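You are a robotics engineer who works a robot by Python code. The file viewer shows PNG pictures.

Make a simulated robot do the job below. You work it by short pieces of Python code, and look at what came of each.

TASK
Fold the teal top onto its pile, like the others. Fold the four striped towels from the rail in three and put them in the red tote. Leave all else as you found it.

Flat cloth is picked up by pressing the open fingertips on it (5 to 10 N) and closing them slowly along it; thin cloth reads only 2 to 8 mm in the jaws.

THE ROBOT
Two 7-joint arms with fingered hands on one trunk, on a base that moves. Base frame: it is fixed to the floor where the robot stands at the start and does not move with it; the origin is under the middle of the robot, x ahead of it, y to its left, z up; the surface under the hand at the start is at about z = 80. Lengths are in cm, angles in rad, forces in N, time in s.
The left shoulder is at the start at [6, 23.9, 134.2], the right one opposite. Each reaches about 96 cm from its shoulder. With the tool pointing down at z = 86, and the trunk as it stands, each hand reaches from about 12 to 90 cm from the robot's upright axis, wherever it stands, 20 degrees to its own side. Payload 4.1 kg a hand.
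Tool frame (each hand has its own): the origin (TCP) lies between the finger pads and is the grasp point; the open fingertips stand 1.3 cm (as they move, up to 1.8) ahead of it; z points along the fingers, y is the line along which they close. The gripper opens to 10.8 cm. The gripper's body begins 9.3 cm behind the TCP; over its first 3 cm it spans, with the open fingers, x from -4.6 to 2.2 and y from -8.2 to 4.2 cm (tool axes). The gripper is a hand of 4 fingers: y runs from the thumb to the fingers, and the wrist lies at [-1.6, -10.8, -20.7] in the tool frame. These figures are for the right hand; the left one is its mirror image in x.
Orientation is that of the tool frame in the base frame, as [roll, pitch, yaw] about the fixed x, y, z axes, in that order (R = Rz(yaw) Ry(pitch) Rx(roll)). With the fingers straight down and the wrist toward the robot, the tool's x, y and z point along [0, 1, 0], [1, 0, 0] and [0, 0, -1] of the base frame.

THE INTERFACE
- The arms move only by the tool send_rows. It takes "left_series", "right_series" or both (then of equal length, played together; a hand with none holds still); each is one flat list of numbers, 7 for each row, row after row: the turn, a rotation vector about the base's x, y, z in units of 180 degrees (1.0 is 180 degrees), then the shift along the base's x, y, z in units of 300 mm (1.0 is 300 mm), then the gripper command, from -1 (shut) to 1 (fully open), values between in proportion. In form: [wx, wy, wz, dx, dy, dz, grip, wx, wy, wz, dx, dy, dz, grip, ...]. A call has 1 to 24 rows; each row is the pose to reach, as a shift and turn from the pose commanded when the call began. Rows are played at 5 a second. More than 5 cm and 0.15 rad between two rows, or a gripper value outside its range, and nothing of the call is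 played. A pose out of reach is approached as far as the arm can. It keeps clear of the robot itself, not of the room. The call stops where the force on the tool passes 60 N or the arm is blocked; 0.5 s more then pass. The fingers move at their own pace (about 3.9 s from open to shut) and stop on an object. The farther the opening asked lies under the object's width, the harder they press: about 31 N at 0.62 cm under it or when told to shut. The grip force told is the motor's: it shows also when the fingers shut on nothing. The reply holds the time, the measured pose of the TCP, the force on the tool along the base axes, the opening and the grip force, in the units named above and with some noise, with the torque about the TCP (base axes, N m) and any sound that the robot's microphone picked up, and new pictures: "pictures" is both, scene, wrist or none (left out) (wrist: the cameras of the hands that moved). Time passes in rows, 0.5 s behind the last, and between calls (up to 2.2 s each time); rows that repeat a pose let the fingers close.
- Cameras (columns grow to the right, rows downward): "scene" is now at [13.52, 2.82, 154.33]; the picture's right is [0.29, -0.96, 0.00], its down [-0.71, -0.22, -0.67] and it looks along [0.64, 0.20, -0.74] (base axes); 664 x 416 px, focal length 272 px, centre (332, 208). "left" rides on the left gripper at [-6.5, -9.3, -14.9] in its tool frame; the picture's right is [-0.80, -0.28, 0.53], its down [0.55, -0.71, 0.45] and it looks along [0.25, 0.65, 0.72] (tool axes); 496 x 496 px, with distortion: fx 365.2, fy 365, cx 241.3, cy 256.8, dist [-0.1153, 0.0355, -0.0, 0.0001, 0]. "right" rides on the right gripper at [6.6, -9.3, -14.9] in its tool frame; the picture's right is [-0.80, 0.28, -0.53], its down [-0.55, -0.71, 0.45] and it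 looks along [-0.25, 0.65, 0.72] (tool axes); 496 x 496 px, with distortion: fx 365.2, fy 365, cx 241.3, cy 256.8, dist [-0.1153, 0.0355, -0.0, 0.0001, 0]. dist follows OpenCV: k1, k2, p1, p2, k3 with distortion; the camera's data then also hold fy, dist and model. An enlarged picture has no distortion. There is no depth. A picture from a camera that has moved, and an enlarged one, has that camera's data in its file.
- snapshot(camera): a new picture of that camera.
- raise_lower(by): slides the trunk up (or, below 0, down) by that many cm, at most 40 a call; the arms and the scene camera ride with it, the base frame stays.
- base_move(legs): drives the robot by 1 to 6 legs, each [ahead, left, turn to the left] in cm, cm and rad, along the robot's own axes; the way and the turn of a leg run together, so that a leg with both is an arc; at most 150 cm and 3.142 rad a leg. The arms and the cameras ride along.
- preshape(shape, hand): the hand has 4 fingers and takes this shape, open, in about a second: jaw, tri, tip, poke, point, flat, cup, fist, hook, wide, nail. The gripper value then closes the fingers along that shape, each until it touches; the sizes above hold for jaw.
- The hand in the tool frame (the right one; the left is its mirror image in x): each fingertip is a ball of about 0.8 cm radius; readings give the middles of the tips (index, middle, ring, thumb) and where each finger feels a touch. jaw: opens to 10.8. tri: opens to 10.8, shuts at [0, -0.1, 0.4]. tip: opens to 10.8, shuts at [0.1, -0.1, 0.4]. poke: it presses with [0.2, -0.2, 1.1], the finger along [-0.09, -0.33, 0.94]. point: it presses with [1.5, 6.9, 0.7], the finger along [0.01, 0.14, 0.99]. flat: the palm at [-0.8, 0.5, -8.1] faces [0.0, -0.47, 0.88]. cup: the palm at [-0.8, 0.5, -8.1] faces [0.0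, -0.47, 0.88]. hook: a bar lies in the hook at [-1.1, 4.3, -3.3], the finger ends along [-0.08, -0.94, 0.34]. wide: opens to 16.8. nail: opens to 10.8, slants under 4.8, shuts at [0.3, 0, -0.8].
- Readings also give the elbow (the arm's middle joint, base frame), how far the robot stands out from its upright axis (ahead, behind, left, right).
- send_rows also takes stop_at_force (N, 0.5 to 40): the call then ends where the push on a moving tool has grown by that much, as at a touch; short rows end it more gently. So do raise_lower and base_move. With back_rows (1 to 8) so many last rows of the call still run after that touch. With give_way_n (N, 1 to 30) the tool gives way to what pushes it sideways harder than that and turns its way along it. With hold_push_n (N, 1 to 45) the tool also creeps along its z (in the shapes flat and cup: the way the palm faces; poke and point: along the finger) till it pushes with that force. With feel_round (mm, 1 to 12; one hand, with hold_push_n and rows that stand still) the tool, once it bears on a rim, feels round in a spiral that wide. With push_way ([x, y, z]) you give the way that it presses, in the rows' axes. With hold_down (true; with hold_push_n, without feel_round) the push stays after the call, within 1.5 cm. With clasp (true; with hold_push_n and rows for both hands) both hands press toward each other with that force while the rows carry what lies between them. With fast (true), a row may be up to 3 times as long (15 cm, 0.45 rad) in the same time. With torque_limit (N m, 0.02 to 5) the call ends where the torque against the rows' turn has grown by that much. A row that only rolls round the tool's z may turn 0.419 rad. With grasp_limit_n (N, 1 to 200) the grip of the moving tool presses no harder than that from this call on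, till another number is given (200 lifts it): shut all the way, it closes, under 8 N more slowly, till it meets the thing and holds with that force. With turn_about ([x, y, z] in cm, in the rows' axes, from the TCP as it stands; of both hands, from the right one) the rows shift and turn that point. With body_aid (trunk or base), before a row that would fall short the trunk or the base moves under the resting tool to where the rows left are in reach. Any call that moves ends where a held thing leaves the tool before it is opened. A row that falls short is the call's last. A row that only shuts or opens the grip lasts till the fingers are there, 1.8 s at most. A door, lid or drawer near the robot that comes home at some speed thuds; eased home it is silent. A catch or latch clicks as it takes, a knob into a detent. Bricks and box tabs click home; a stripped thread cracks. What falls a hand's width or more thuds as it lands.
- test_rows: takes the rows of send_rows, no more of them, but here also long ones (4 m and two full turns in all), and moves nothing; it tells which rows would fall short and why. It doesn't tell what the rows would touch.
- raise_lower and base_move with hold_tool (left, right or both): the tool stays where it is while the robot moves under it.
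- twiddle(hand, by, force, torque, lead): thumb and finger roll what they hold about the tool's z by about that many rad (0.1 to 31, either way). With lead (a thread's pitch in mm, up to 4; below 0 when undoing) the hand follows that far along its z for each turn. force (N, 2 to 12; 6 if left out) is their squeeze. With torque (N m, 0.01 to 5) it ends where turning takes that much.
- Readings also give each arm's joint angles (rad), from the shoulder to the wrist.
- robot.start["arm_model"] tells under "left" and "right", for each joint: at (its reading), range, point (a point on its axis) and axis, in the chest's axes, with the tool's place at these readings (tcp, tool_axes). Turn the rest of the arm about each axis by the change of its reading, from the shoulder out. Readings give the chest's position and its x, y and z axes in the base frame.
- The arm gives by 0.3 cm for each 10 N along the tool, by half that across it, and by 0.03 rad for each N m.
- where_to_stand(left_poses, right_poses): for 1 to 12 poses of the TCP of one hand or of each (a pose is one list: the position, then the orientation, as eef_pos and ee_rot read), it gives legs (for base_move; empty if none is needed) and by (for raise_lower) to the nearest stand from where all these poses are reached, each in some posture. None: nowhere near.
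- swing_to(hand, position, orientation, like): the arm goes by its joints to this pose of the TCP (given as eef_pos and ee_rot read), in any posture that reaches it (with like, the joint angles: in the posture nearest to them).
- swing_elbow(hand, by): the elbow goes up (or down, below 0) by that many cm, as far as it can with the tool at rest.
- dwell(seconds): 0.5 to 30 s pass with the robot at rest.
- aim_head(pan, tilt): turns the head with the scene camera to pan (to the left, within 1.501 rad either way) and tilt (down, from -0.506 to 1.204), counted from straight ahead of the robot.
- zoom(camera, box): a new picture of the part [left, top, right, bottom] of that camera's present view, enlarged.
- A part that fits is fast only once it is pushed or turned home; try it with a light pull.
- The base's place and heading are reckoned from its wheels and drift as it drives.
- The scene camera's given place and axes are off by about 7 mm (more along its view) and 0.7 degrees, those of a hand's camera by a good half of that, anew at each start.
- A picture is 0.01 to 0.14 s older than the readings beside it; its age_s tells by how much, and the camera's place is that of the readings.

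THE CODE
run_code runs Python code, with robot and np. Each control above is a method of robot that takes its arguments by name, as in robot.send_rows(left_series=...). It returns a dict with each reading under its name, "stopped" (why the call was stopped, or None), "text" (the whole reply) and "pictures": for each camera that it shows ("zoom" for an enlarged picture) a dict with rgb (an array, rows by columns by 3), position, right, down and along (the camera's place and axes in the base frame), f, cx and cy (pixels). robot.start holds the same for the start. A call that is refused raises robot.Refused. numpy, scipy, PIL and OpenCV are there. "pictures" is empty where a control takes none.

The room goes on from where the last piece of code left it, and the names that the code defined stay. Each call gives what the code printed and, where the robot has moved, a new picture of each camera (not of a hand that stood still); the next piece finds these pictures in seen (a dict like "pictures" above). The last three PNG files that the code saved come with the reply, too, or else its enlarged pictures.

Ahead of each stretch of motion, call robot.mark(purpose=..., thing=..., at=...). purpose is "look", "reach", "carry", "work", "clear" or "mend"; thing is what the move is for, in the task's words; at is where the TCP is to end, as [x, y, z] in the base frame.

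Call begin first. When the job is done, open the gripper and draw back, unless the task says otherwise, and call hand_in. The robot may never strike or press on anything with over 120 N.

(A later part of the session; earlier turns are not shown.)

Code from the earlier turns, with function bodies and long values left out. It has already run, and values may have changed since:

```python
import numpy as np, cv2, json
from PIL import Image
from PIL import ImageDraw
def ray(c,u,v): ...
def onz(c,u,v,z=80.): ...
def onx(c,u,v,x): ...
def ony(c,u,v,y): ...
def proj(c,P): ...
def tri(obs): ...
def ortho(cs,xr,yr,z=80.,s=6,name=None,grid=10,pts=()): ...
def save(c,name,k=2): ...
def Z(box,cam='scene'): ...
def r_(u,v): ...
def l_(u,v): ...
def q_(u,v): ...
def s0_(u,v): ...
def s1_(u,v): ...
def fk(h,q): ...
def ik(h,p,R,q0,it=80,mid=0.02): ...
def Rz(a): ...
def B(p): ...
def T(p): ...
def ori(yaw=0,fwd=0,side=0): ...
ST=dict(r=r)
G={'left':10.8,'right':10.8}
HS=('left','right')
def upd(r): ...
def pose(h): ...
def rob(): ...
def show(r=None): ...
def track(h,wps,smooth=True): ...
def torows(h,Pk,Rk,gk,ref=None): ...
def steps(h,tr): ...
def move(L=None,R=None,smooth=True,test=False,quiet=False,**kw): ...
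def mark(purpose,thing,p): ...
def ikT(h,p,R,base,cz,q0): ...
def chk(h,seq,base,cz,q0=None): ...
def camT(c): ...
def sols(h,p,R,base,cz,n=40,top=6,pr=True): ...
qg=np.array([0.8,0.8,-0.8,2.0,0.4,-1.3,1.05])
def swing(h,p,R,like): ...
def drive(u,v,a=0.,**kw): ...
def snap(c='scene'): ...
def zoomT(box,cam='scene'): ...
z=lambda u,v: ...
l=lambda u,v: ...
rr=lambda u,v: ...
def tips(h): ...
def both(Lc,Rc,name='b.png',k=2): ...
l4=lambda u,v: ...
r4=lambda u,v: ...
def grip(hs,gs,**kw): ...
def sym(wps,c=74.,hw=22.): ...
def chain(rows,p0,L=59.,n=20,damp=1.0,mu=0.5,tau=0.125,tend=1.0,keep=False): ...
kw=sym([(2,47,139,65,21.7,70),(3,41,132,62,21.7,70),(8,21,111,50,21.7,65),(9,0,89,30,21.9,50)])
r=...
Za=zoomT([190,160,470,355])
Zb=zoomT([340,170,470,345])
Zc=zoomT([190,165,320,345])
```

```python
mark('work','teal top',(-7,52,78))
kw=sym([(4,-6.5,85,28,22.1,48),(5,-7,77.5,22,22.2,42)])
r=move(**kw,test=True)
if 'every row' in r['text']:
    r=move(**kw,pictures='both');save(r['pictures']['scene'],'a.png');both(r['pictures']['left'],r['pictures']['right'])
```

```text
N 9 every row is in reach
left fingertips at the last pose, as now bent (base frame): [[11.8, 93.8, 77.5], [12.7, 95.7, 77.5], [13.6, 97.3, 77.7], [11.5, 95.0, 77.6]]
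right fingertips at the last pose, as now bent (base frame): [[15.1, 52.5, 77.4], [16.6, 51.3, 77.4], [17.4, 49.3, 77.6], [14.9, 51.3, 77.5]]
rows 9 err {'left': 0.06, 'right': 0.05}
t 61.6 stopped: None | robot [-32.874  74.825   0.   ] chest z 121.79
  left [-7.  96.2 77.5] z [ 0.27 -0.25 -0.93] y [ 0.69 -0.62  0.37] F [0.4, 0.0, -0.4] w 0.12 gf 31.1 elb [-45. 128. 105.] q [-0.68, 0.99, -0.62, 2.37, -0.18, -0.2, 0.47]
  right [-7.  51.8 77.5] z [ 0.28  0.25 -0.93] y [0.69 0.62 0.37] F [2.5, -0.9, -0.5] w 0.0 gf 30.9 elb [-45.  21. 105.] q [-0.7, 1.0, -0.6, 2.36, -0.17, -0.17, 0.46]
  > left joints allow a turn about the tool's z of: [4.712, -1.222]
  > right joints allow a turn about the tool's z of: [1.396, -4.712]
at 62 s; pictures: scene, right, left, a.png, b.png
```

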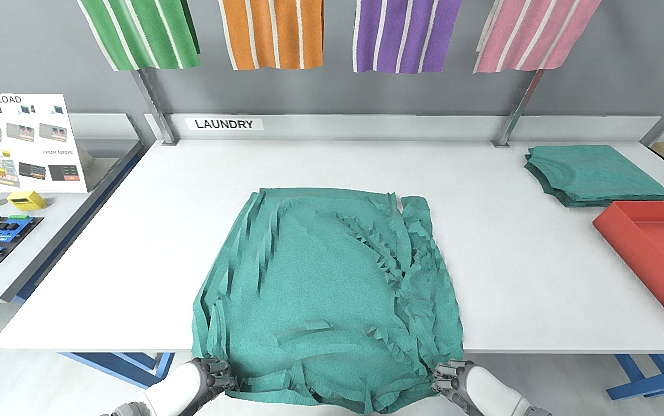

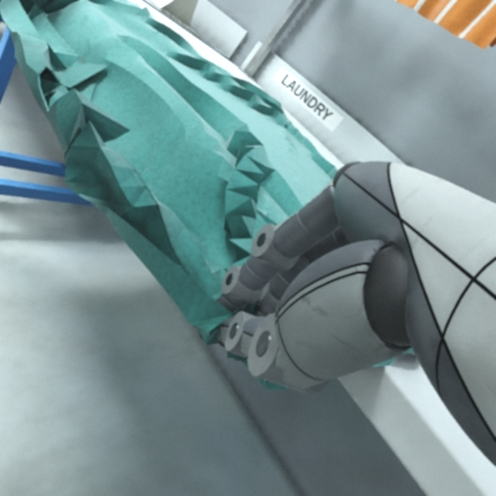

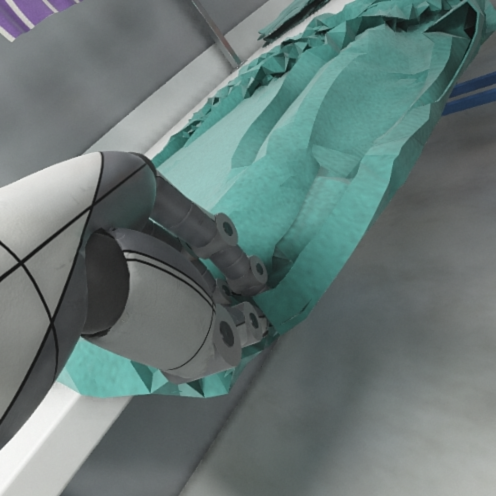

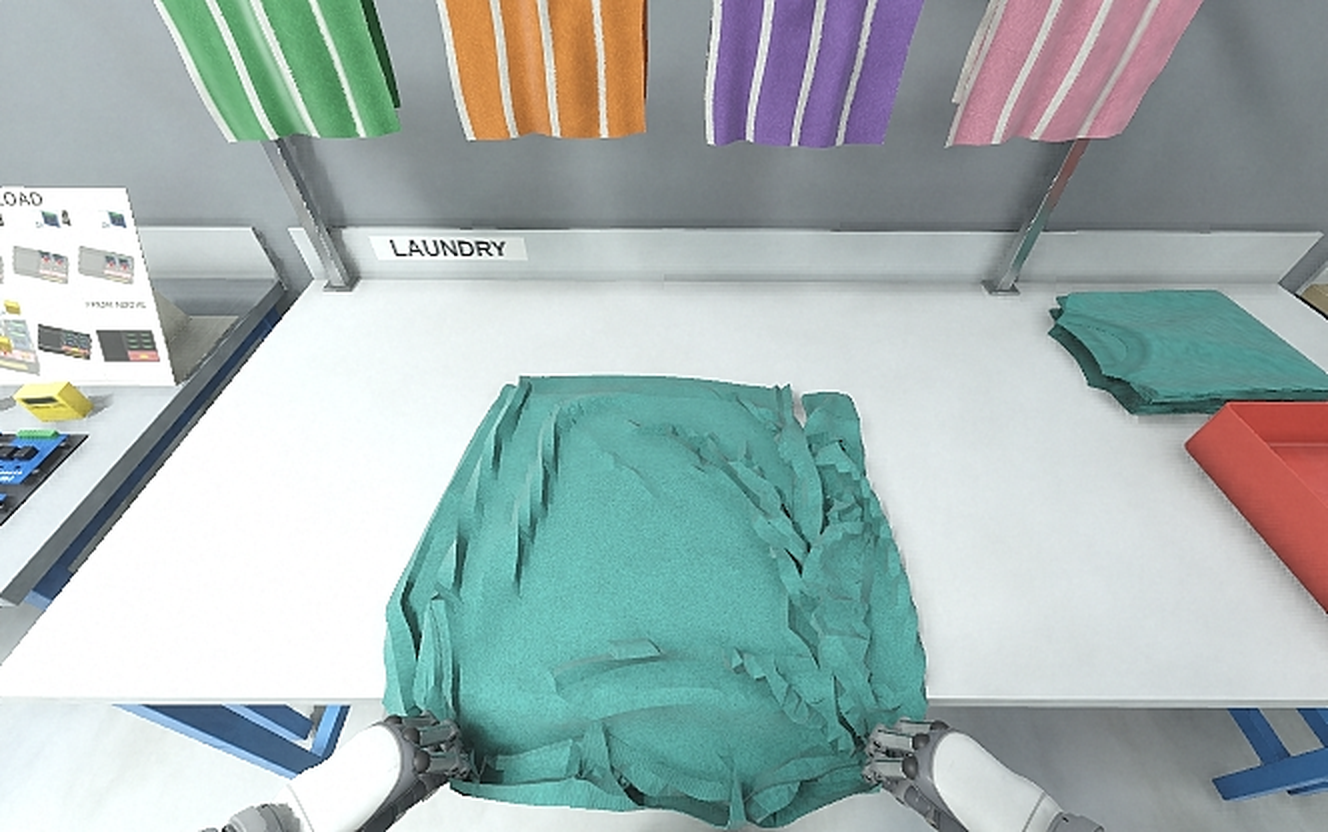

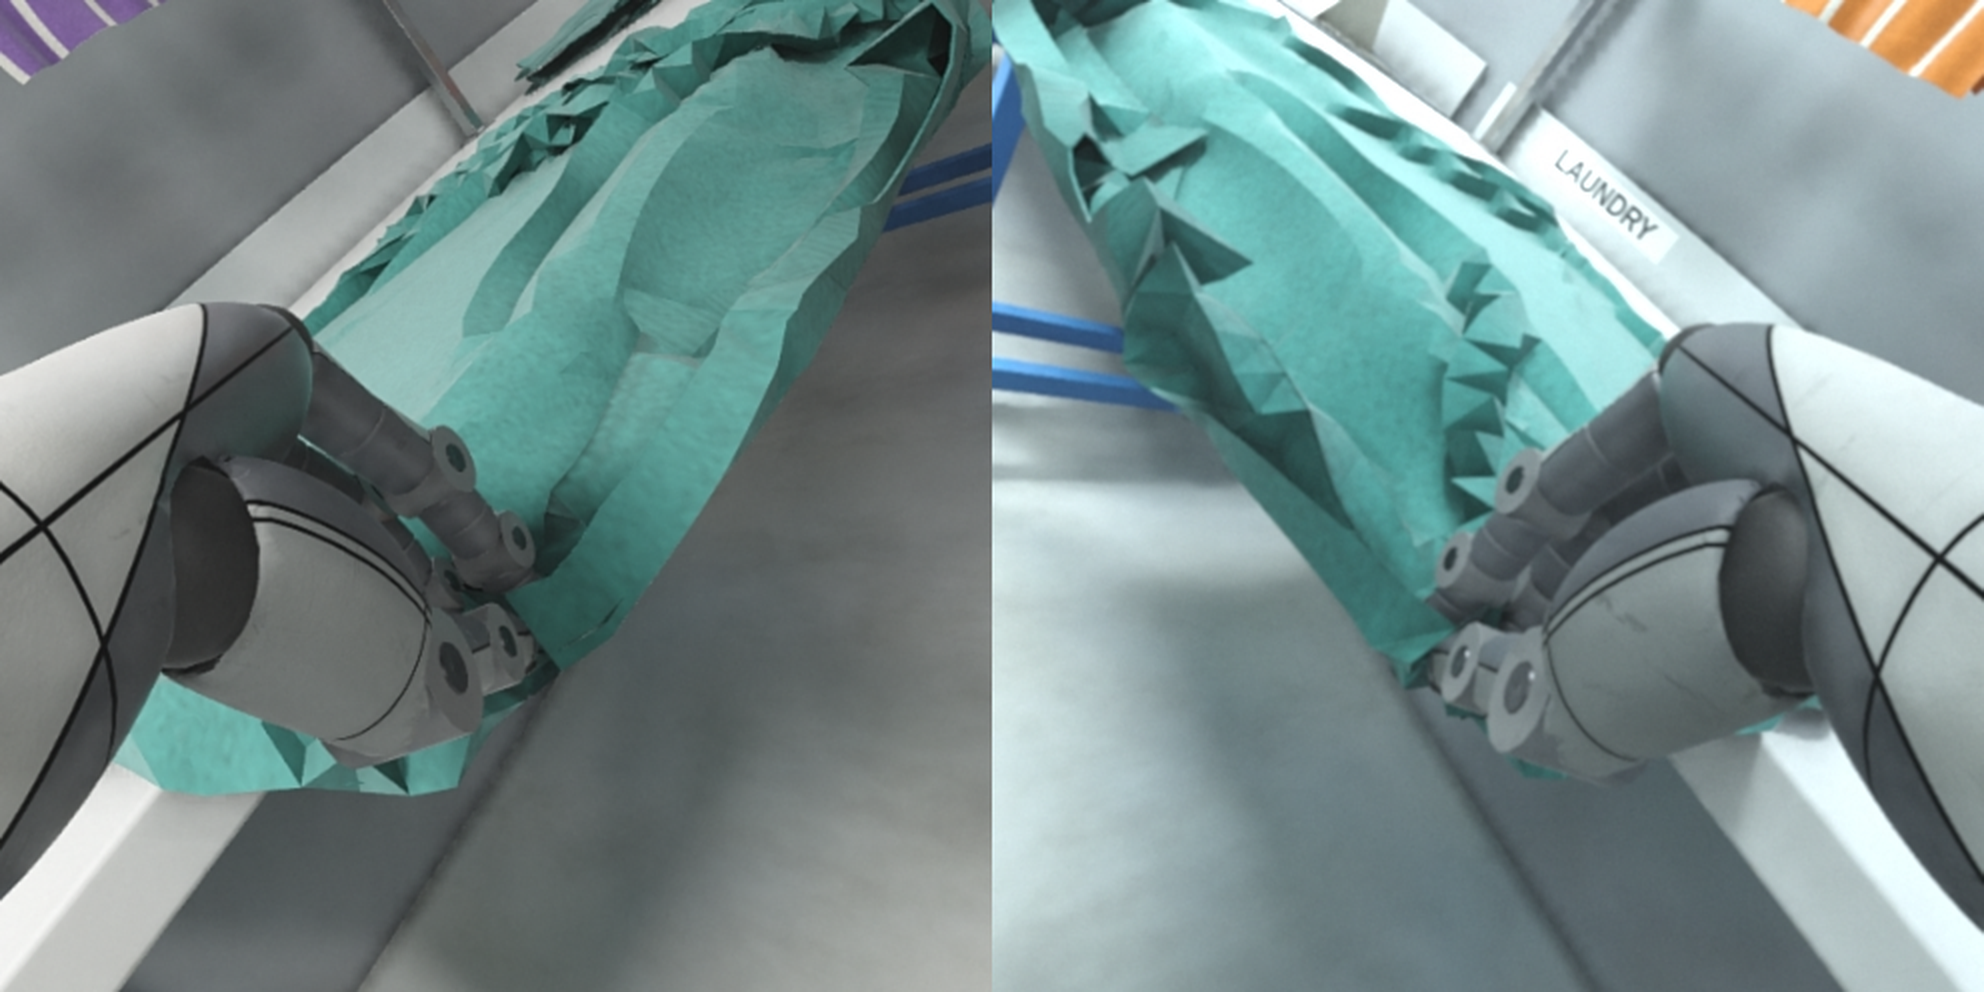

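```python
mark('clear','teal top',(22,42,102))
r=grip(HS,[1.5,3,4.5,4.5],pictures='none')
kw=sym([(3,-9,83,22,26,40,5.6),(5,-3,97,20,33,35,5.6),(7,22,102,10,36,15,5.6)])
r=move(**kw,test=True)
if 'every row' in r['text']:
    r=move(**kw,pictures='both');save(r['pictures']['scene'],'a.png');both(r['pictures']['left'],r['pictures']['right'])
```

```text
t 64.3 stopped: None | robot [-32.874  74.825   0.   ] chest z 121.79
  left [-7.  96.2 77.5] z [ 0.27 -0.25 -0.93] y [ 0.69 -0.62  0.37] F [-0.2, 0.9, 0.1] w 4.3 gf 0.1 elb [-45. 128. 105.] q [-0.68, 0.99, -0.62, 2.37, -0.18, -0.21, 0.47]
  right [-7.  51.8 77.5] z [ 0.28  0.25 -0.93] y [0.69 0.62 0.37] F [2.3, -1.5, -0.7] w 4.42 gf 0.0 elb [-45.  21. 105.] q [-0.7, 1.0, -0.6, 2.36, -0.17, -0.18, 0.46]
  > left_mean force: [-0.08, 0.72, 0.08]
  > right_mean force: [2.54, -1.35, -0.63]
  > left joints allow a turn about the tool's z of: [4.712, -1.222]
  > right joints allow a turn about the tool's z of: [1.396, -4.712]
N 15 every row is in reach
left fingertips at the last pose, as now bent (base frame): [[42.1, 110.0, 102.1], [42.5, 111.8, 102.1], [42.8, 113.6, 102.5], [36.4, 112.3, 101.1]]
right fingertips at the last pose, as now bent (base frame): [[47.7, 41.5, 102.1], [48.3, 39.7, 102.1], [48.9, 38.0, 102.5], [42.4, 38.4, 101.1]]
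rows 15 err {'left': 0.07, 'right': 0.05}
t 73.0 stopped: None | robot [-32.874  74.825   0.   ] chest z 121.86
  left [ 22. 110. 102.] z [ 0.17 -0.04 -0.98] y [ 0.95 -0.25  0.18] F [1.5, 1.1, -1.1] w 5.47 gf 0.0 elb [-11. 120.  94.] q [0.32, 0.61, 0.46, 2.08, -2.28, 1.73, 3.01]
  right [ 22.  38. 102.] z [ 0.17  0.04 -0.98] y [0.95 0.26 0.18] F [1.8, -0.5, -0.2] w 5.51 gf 0.0 elb [-12.  28.  94.] q [0.31, 0.63, 0.46, 2.07, -2.26, 1.72, 3.01]
  > left joints allow a turn about the tool's z of: [6.283, -0.349]
  > right joints allow a turn about the tool's z of: [0.349, -6.283]
at 73 s; pictures: scene, right, left, a.png, b.png
```

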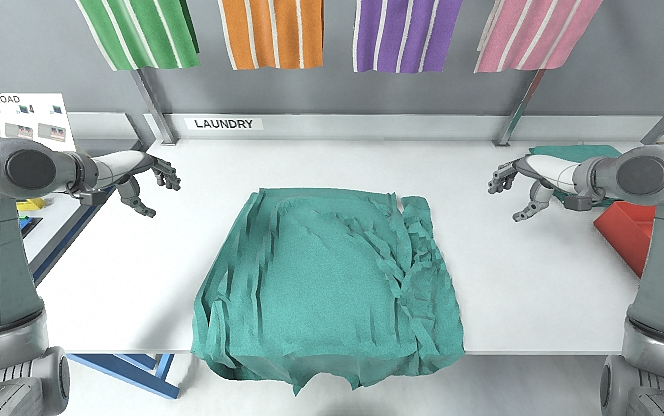

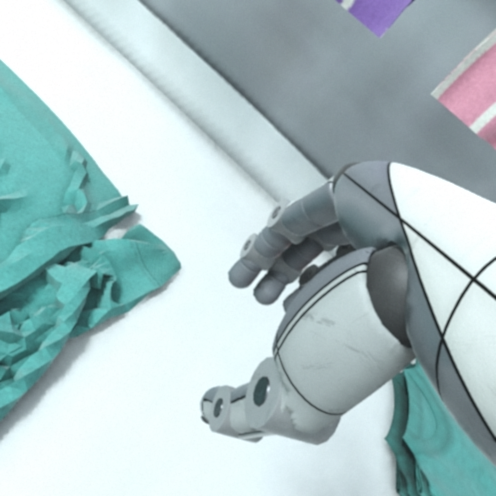

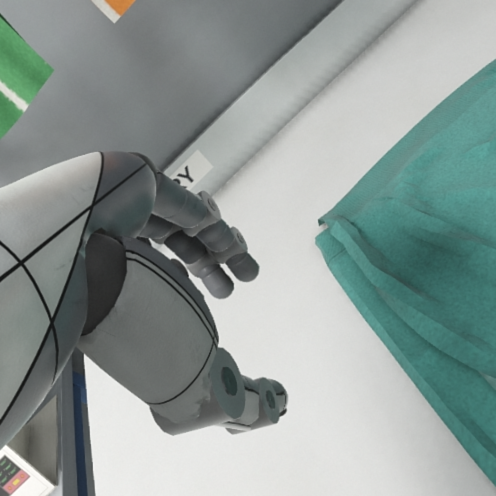

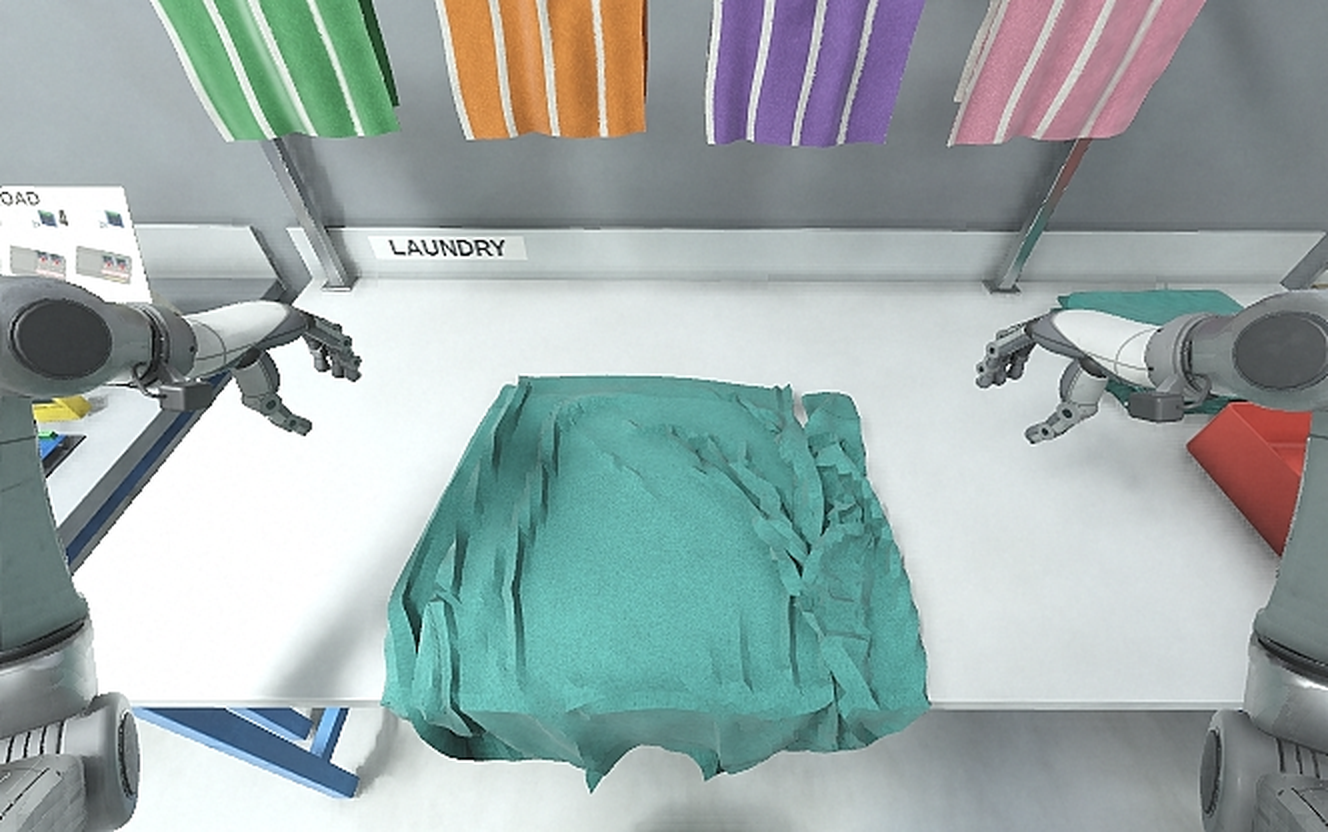

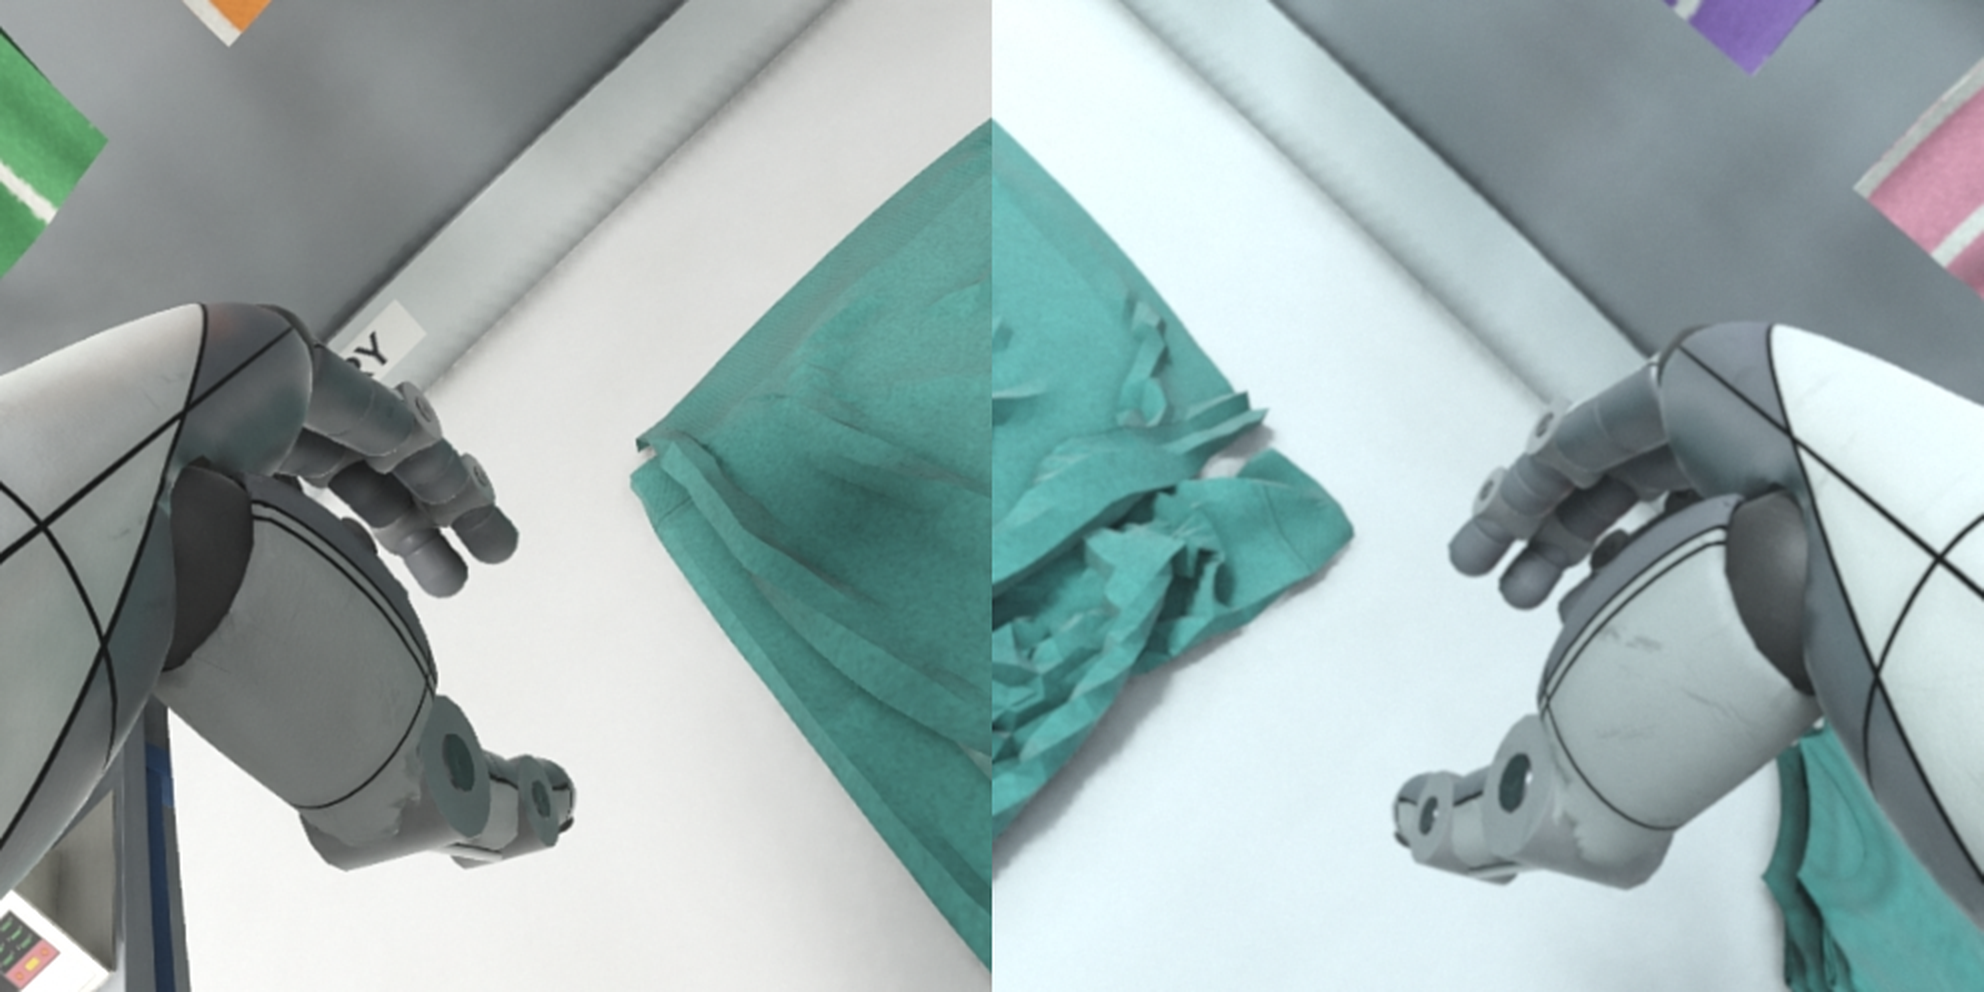

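```python
S6,R6,L6=[camT(seen[k]) for k in('scene','right','left')]
Zl=zoomT([250,150,410,310],'left');Zr=zoomT([50,150,210,310],'right')
both(Zl,Zr)
A=ortho([Zl],(35,58),(86,109),z=80.5,s=30,grid=2,name='t1.png');A=ortho([Zr],(35,58),(40,63),z=80.5,s=30,grid=2,name='t2.png')
Image.fromarray(np.hstack([np.array(Image.open('t1.png')),np.array(Image.open('t2.png'))])).save('o.png')
def swingplan(h,p,R,seed,show_=True):
    q1,ep,er,pts=ikT(h,p,R,rob(),ST['r']['chest position'][2],seed);print(h,q1.round(2),round(ep,2),round(er,3))
    q0=np.array(ST['r'][h+'_joint angles']);b=rob();M=Rz(b[2]);o=np.array([b[0],b[1],ST['r']['chest position'][2]])
    if show_:
        for t in np.linspace(0,1,9):
            P,Q,pts,_=fk(h,q0+(q1-q0)*t);print('   ',(M@P+o).round(0),'elb',(M@pts[3]+o).round(0),'wr',(M@pts[5]+o).round(0),(M@Q[:,2]).round(1))
    return q1
qL=swingplan('left',(36,97,97),ori(0,5),qg);qR=swingplan('right',(36,54,97),ori(0,5),qg)
```

```text
left [ 0.85  0.92 -0.88  1.98  0.59 -1.36  1.13] 0.01 0.0
    [ 22. 110. 102.] elb [-11. 121.  94.] wr [  8. 115. 121.] [ 0.2 -0.  -1. ]
    [ 24.  99. 110.] elb [ -9. 121.  96.] wr [  9. 112. 122.] [ 0.5 -0.3 -0.8]
    [ 22.  90. 120.] elb [ -7. 121.  98.] wr [ 10. 110. 124.] [ 0.5 -0.6 -0.6]
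    [ 20.  86. 128.] elb [ -5. 122.  99.] wr [ 11. 107. 125.] [ 0.5 -0.8 -0.3]
    [ 24.  87. 134.] elb [ -3. 122. 101.] wr [ 13. 106. 125.] [ 0.5 -0.8 -0.1]
    [ 31.  88. 134.] elb [ -2. 122. 103.] wr [ 16. 104. 125.] [ 0.7 -0.7 -0.1]
    [ 39.  90. 125.] elb [ -1. 123. 105.] wr [ 19. 102. 123.] [ 0.7 -0.6 -0.4]
    [ 41.  92. 111.] elb [  0. 123. 108.] wr [ 21. 100. 120.] [ 0.5 -0.3 -0.8]
    [36. 97. 97.] elb [  1. 124. 110.] wr [ 23.  98. 117.] [ 0.1 -0.  -1. ]
right [ 0.87  0.89 -0.9   1.98  0.58 -1.38  1.15] 0.01 0.0
    [ 21.  38. 102.] elb [-12.  28.  94.] wr [  8.  33. 121.] [ 0.2  0.  -1. ]
    [ 24.  50. 110.] elb [-9. 28. 96.] wr [  9.  36. 122.] [ 0.5  0.3 -0.8]
    [ 22.  59. 120.] elb [-7. 27. 98.] wr [ 10.  39. 124.] [ 0.5  0.6 -0.6]
    [ 21.  62. 129.] elb [-5. 27. 99.] wr [ 11.  41. 124.] [ 0.5  0.8 -0.3]
    [ 24.  62. 134.] elb [ -3.  27. 101.] wr [ 14.  44. 125.] [ 0.5  0.8 -0.1]
    [ 32.  61. 133.] elb [ -2.  27. 103.] wr [ 16.  46. 124.] [ 0.7  0.7 -0.1]
    [ 39.  60. 125.] elb [ -0.  27. 105.] wr [ 19.  48. 123.] [ 0.7  0.6 -0.4]
    [ 41.  58. 111.] elb [  1.  27. 107.] wr [ 21.  50. 120.] [ 0.5  0.4 -0.8]
    [36. 54. 97.] elb [  2.  26. 109.] wr [ 23.  52. 117.] [ 0.1  0.  -1. ]
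at 73 s; pictures: t1.png, t2.png, o.png
```

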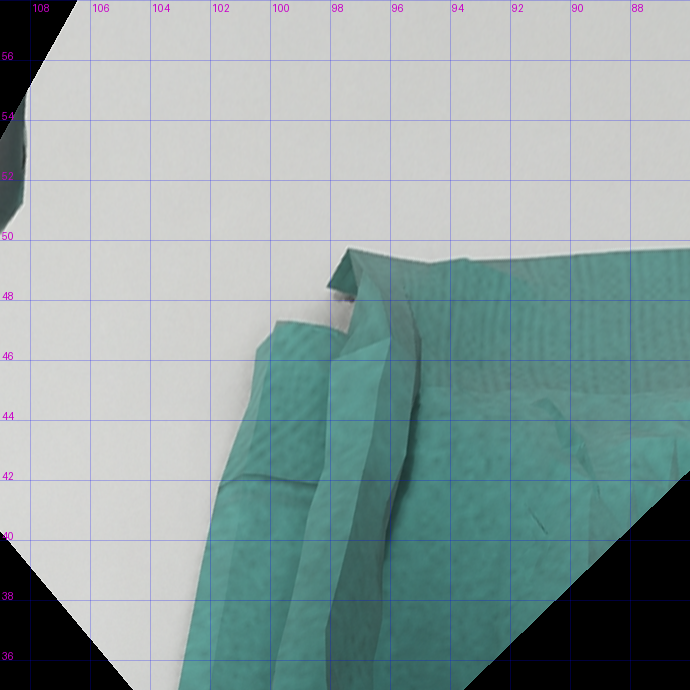

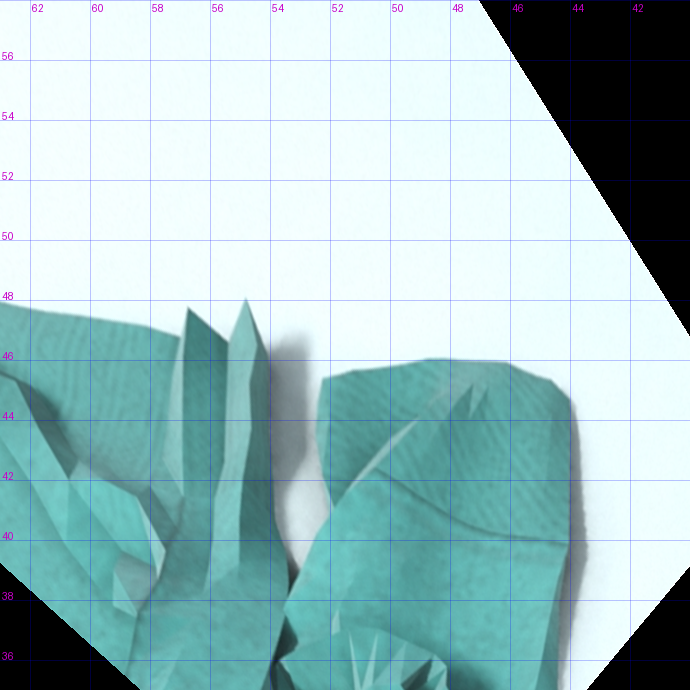

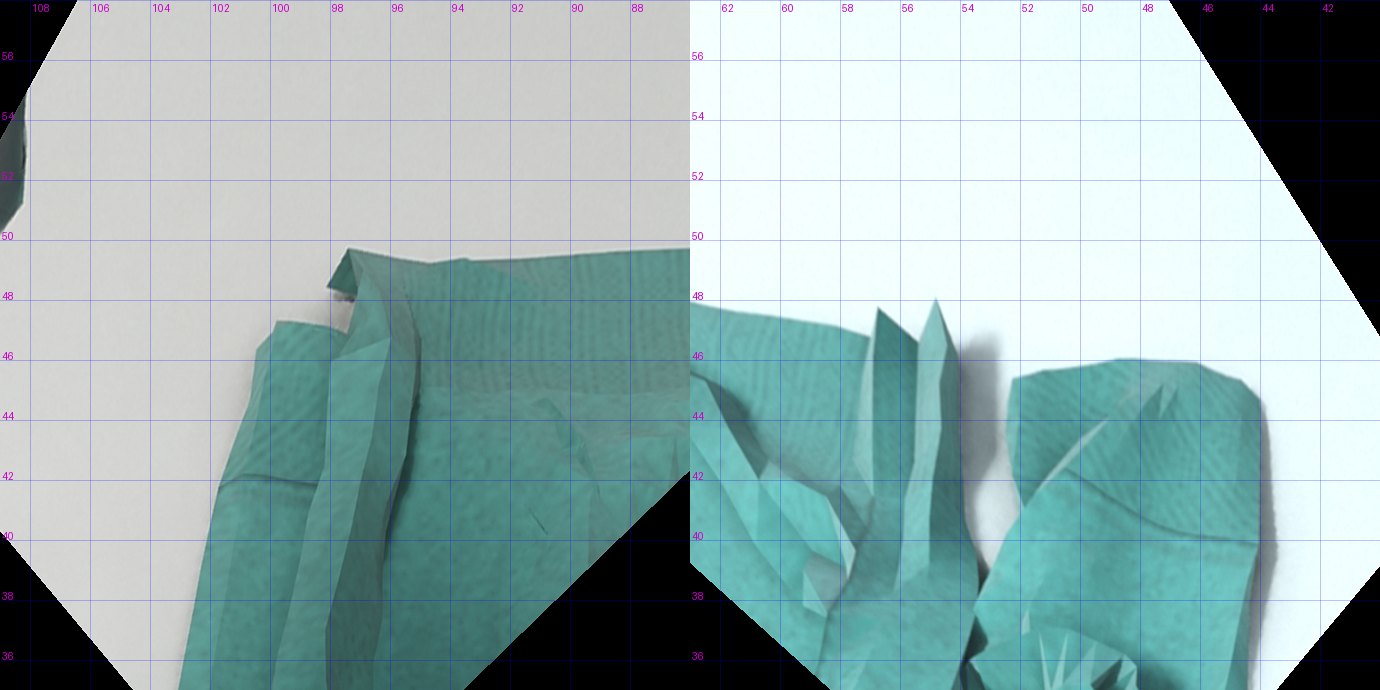

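```python
for h,p in(('left',(31,95,96)),('right',(29,57,96))):
    q=swingplan(h,p,ori(0,5),qg,False);mark('reach','teal top',p);swing(h,p,ori(0,5),q)
mark('reach','teal top',(44,57,85))
r=drive(-21.5,75,0)
r=move(L=[(5,(46.3,94.5,85),ori(),5.6)],R=[(5,(43.8,57,85),ori(),5.6)],pictures='both')
def pics(r,zc=80.5,box=((-15,90),(-10,165)),s=7):
    P={k:camT(v) for k,v in r['pictures'].items()}
    if 'left' in P and 'right' in P: both(P['left'],P['right'])
    if 'scene' in P: ortho([P['scene']],*box,z=zc,s=s,name='o.png')
    return P
def wortho(P,half=12,z=80.5,name='w.png',ctr=None):
    ims=[]
    for h in HS:
        if h not in P: continue
        p=pose(h)[0] if ctr is None else ctr[h]
        ortho([P[h]],(p[0]-half,p[0]+half),(p[1]-half,p[1]+half),z=z,s=330/half,grid=2 if half<15 else 5,name='/tmp/t.png',pts=list(tips(h)));ims.append(np.array(Image.open('/tmp/t.png'))[:659,:659])
    Image.fromarray(np.hstack(ims)).save(name)
P=pics(r);wortho(P)
```

```text
left [ 0.79  0.92 -0.9   2.14  0.52 -1.45  1.22] 0.01 0.0
t 77.6 stopped: None | robot [-32.873  74.835   0.   ] chest z 121.9
  left [31. 95. 96.] z [ 0.09 -0.   -1.  ] y [ 1.   -0.    0.09] F [0.9, 2.0, -1.1] w 5.47 gf 0.0 elb [ -0. 124. 108.] q [0.76, 0.92, -0.87, 2.16, 0.51, -1.46, 1.2]
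  right [ 22.1  38.  101.9] z [ 0.17  0.04 -0.98] y [0.95 0.26 0.18] F [1.0, -0.6, -0.2] w 5.51 gf 0.1 elb [-12.  28.  94.] q [0.31, 0.62, 0.46, 2.07, -2.26, 1.71, 3.01]
right [ 0.8   0.89 -0.93  2.2   0.49 -1.53  1.27] 0.01 0.0
t 83.3 stopped: None | robot [-32.873  74.835   0.   ] chest z 121.87
  left [31. 95. 96.] z [ 0.09 -0.   -1.  ] y [ 1.   -0.    0.09] F [1.3, 0.1, -1.7] w 5.47 gf 0.0 elb [ -0. 124. 108.] q [0.76, 0.92, -0.86, 2.16, 0.51, -1.46, 1.2]
  right [29. 57. 96.] z [ 0.09 -0.   -1.  ] y [ 1.   -0.    0.09] F [1.3, 0.0, 0.2] w 5.51 gf 0.1 elb [  1.  26. 106.] q [0.78, 0.86, -0.9, 2.21, 0.47, -1.56, 1.26]
t 85.3 stopped: None | robot [-21.537  74.697   0.   ] chest z 121.88
  left [42.3 95.1 96. ] z [ 0.09 -0.   -1.  ] y [ 1.   -0.    0.09] F [-0.8, 0.1, -1.6] w 5.47 gf 0.0 elb [ 11. 124. 108.] q [0.76, 0.92, -0.86, 2.16, 0.51, -1.47, 1.2]
  right [40.2 57.1 96. ] z [ 0.09 -0.   -1.  ] y [ 1.   -0.    0.09] F [-0.2, 1.0, -0.2] w 5.51 gf 0.0 elb [ 12.  27. 106.] q [0.78, 0.87, -0.9, 2.21, 0.47, -1.56, 1.26]
rows 5 err {'left': 0.08, 'right': 0.11}
t 86.8 stopped: None | robot [-21.547  74.698   0.   ] chest z 121.81
  left [46.3 94.6 84.9] z [ 0.  0. -1.] y [1. 0. 0.] F [-0.5, 2.1, -1.0] w 5.47 gf 0.1 elb [ 12. 121. 103.] q [0.74, 0.79, -0.96, 1.85, 0.46, -1.28, 1.14]
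  right [43.8 57.  84.9] z [-0.01 -0.   -1.  ] y [ 1.   -0.   -0.01] F [0.3, -0.7, 1.4] w 5.51 gf 0.1 elb [ 11.  29. 102.] q [0.72, 0.77, -0.99, 1.92, 0.42, -1.35, 1.19]
  > left joints allow a turn about the tool's z of: [3.665, -1.92]
  > right joints allow a turn about the tool's z of: [1.745, -4.014]
at 87 s; pictures: scene, right, left, o.png, t.png, w.png
```

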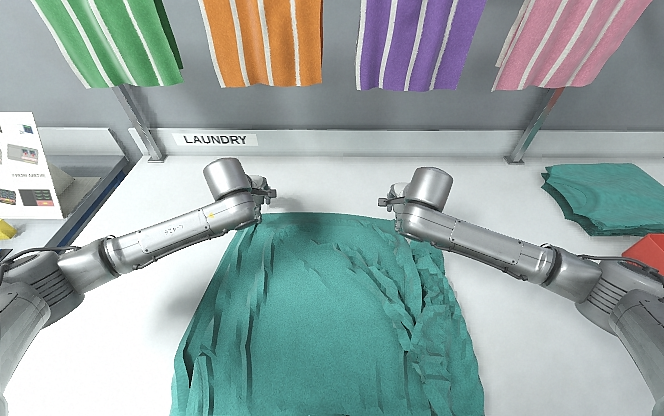

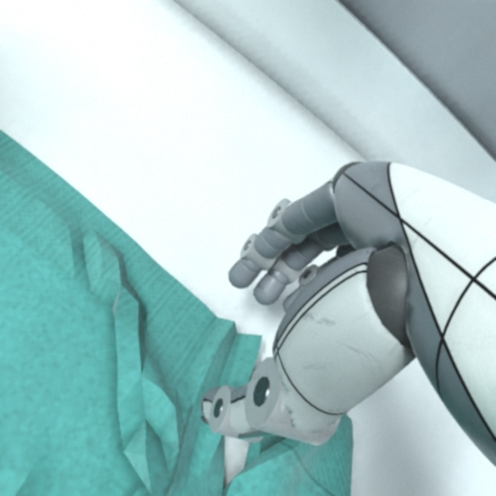

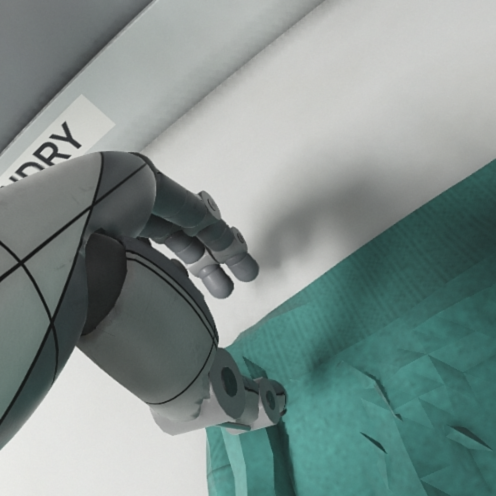

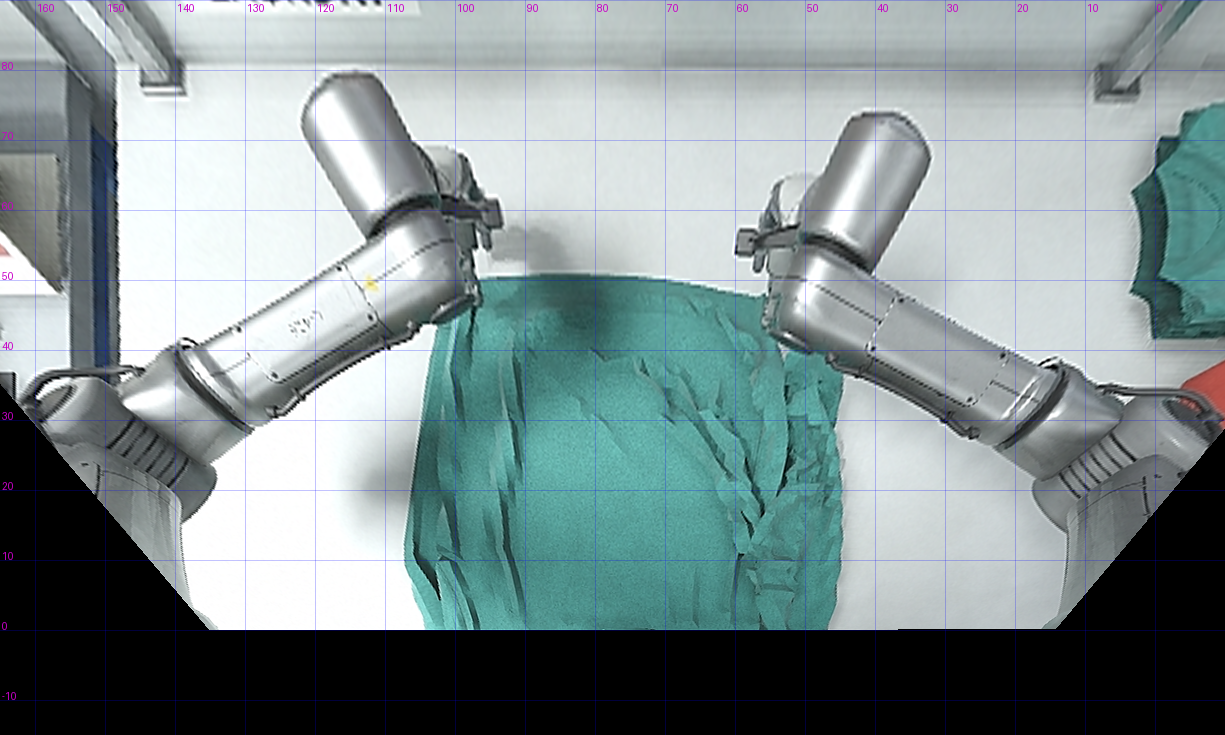

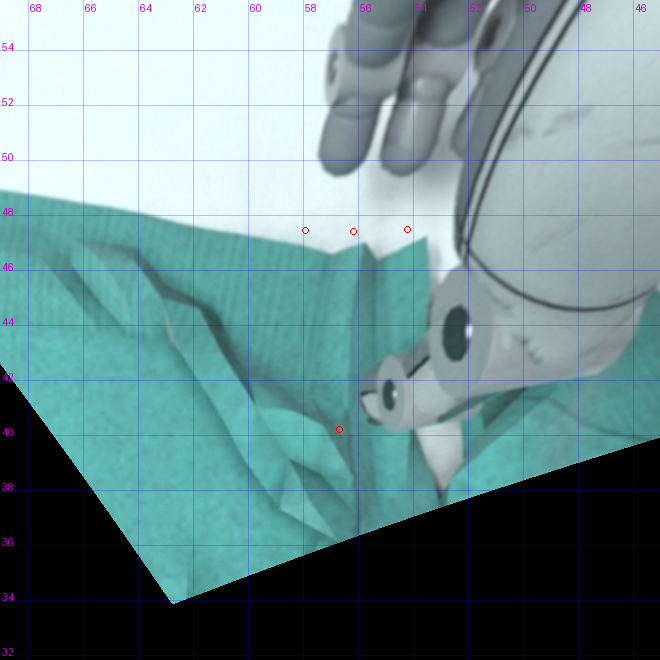

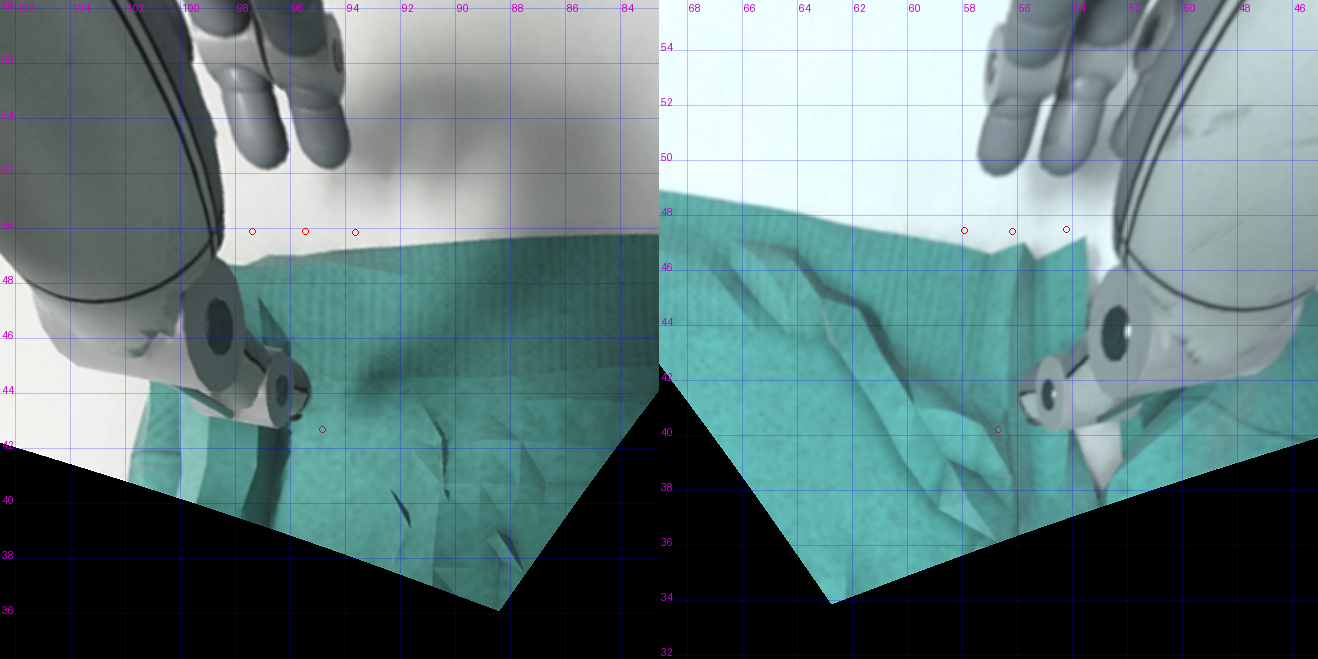

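```python
def wortho(P,half=12,z=80.5,name='w.png',ctr=None):
    ims=[]
    for h in HS:
        if h not in P: continue
        p=pose(h)[0] if ctr is None else ctr[h]
        ims.append(orthoim([P[h]],(p[0]-half,p[0]+half),(p[1]-half,p[1]+half),z=z,s=330/half,grid=2 if half<15 else 5,pts=list(tips(h)))[:659,:659])
    Image.fromarray(np.hstack(ims)).save(name)
def orthoim(cs,xr,yr,z=80.,s=6,grid=10,pts=()):
    im=Image.fromarray(ortho(cs,xr,yr,z,s));d=ImageDraw.Draw(im,'RGBA');W,H=im.size
    for x in range(int(np.ceil(xr[0]/grid)*grid),int(xr[1])+1,grid):
        r=(xr[1]-x)*s;d.line([0,r,W,r],fill=(0,0,255,60));d.text((2,r-10),str(x),fill=(255,0,200))
    for y in range(int(np.ceil(yr[0]/grid)*grid),int(yr[1])+1,grid):
        r=(yr[1]-y)*s;d.line([r,0,r,H],fill=(0,0,255,60));d.text((r+2,2),str(y),fill=(255,0,200))
    for p in pts:
        r=(xr[1]-p[0])*s;q=(yr[1]-p[1])*s;d.ellipse([q-4,r-4,q+4,r+4],outline=(255,0,0,255))
    return np.array(im)
def pinch(hs,F=7,wait=6,n=11,**kw):
    g=max(G[h] for h in hs)
    return grip(hs,[g]*wait+list(np.linspace(g,0,n+1)[1:])+[0,0],hold_push_n=F,**kw)
r=move(L=[(1,(46.2,94.5,82.8),None,None)],R=[(1,(43.6,56.8,82.8),None,None)],quiet=True)
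r=pinch(HS)
mark('work','teal top',(68,57.5,83))
kw=dict(L=[(3,(48.5,95,83.5),ori(0,4),None),(11,(68,96.5,83),ori(0,20),None)],R=[(3,(46,56.8,83.5),ori(0,4),None),(11,(67.5,57.7,83),ori(0,20),None)])
r=move(**kw,pictures='both')
P=pics(r);save(P['scene'],'a.png')
```

```text
t 97.4 stopped: None | robot [-21.546  74.708   0.   ] chest z 121.82
  left [46.2 94.6 81.3] z [ 0. -0. -1.] y [1. 0. 0.] F [1.3, -14.9, -33.2] w 0.36 gf 31.1 elb [ 11. 120. 102.] q [0.69, 0.76, -0.98, 1.78, 0.4, -1.21, 1.14]
  right [43.6 57.  81.3] z [ 0.  0. -1.] y [1. 0. 0.] F [-1.0, 1.2, 7.7] w 0.14 gf 30.7 elb [ 10.  29. 100.] q [0.67, 0.74, -1.0, 1.86, 0.35, -1.28, 1.19]
  > left_mean force: [1.12, 1.21, 5.85]
  > right_mean force: [1.08, -0.4, 6.01]
  > right_touch: [[0.67, 1.08, 1.29], -, -, -]
  > left joints allow a turn about the tool's z of: [3.665, -2.094]
  > right joints allow a turn about the tool's z of: [1.047, -3.84]
rows 14 err {'left': 0.46, 'right': 0.57}
t 100.7 stopped: None | robot [-21.547  74.698   0.   ] chest z 121.88
  left [68.1 96.3 82.6] z [ 0.34  0.01 -0.94] y [ 0.94 -0.    0.34] F [-1.1, 0.5, -0.8] w 0.0 gf 30.8 elb [ 18. 108. 103.] q [0.91, 0.47, -0.96, 0.92, 0.19, -0.6, 1.07]
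  right [67.5 57.5 82.5] z [ 0.33  0.   -0.94] y [ 0.94 -0.    0.33] F [-0.5, 1.5, 1.0] w 0.09 gf 31.4 elb [ 19.  43. 103.] q [0.93, 0.42, -1.01, 0.94, 0.14, -0.66, 1.17]
  > left joints allow a turn about the tool's z of: [0.524, -1.047]
  > right joints allow a turn about the tool's z of: [0.873, -0.524]
at 101 s; pictures: scene, right, left, b.png, o.png, a.png
```

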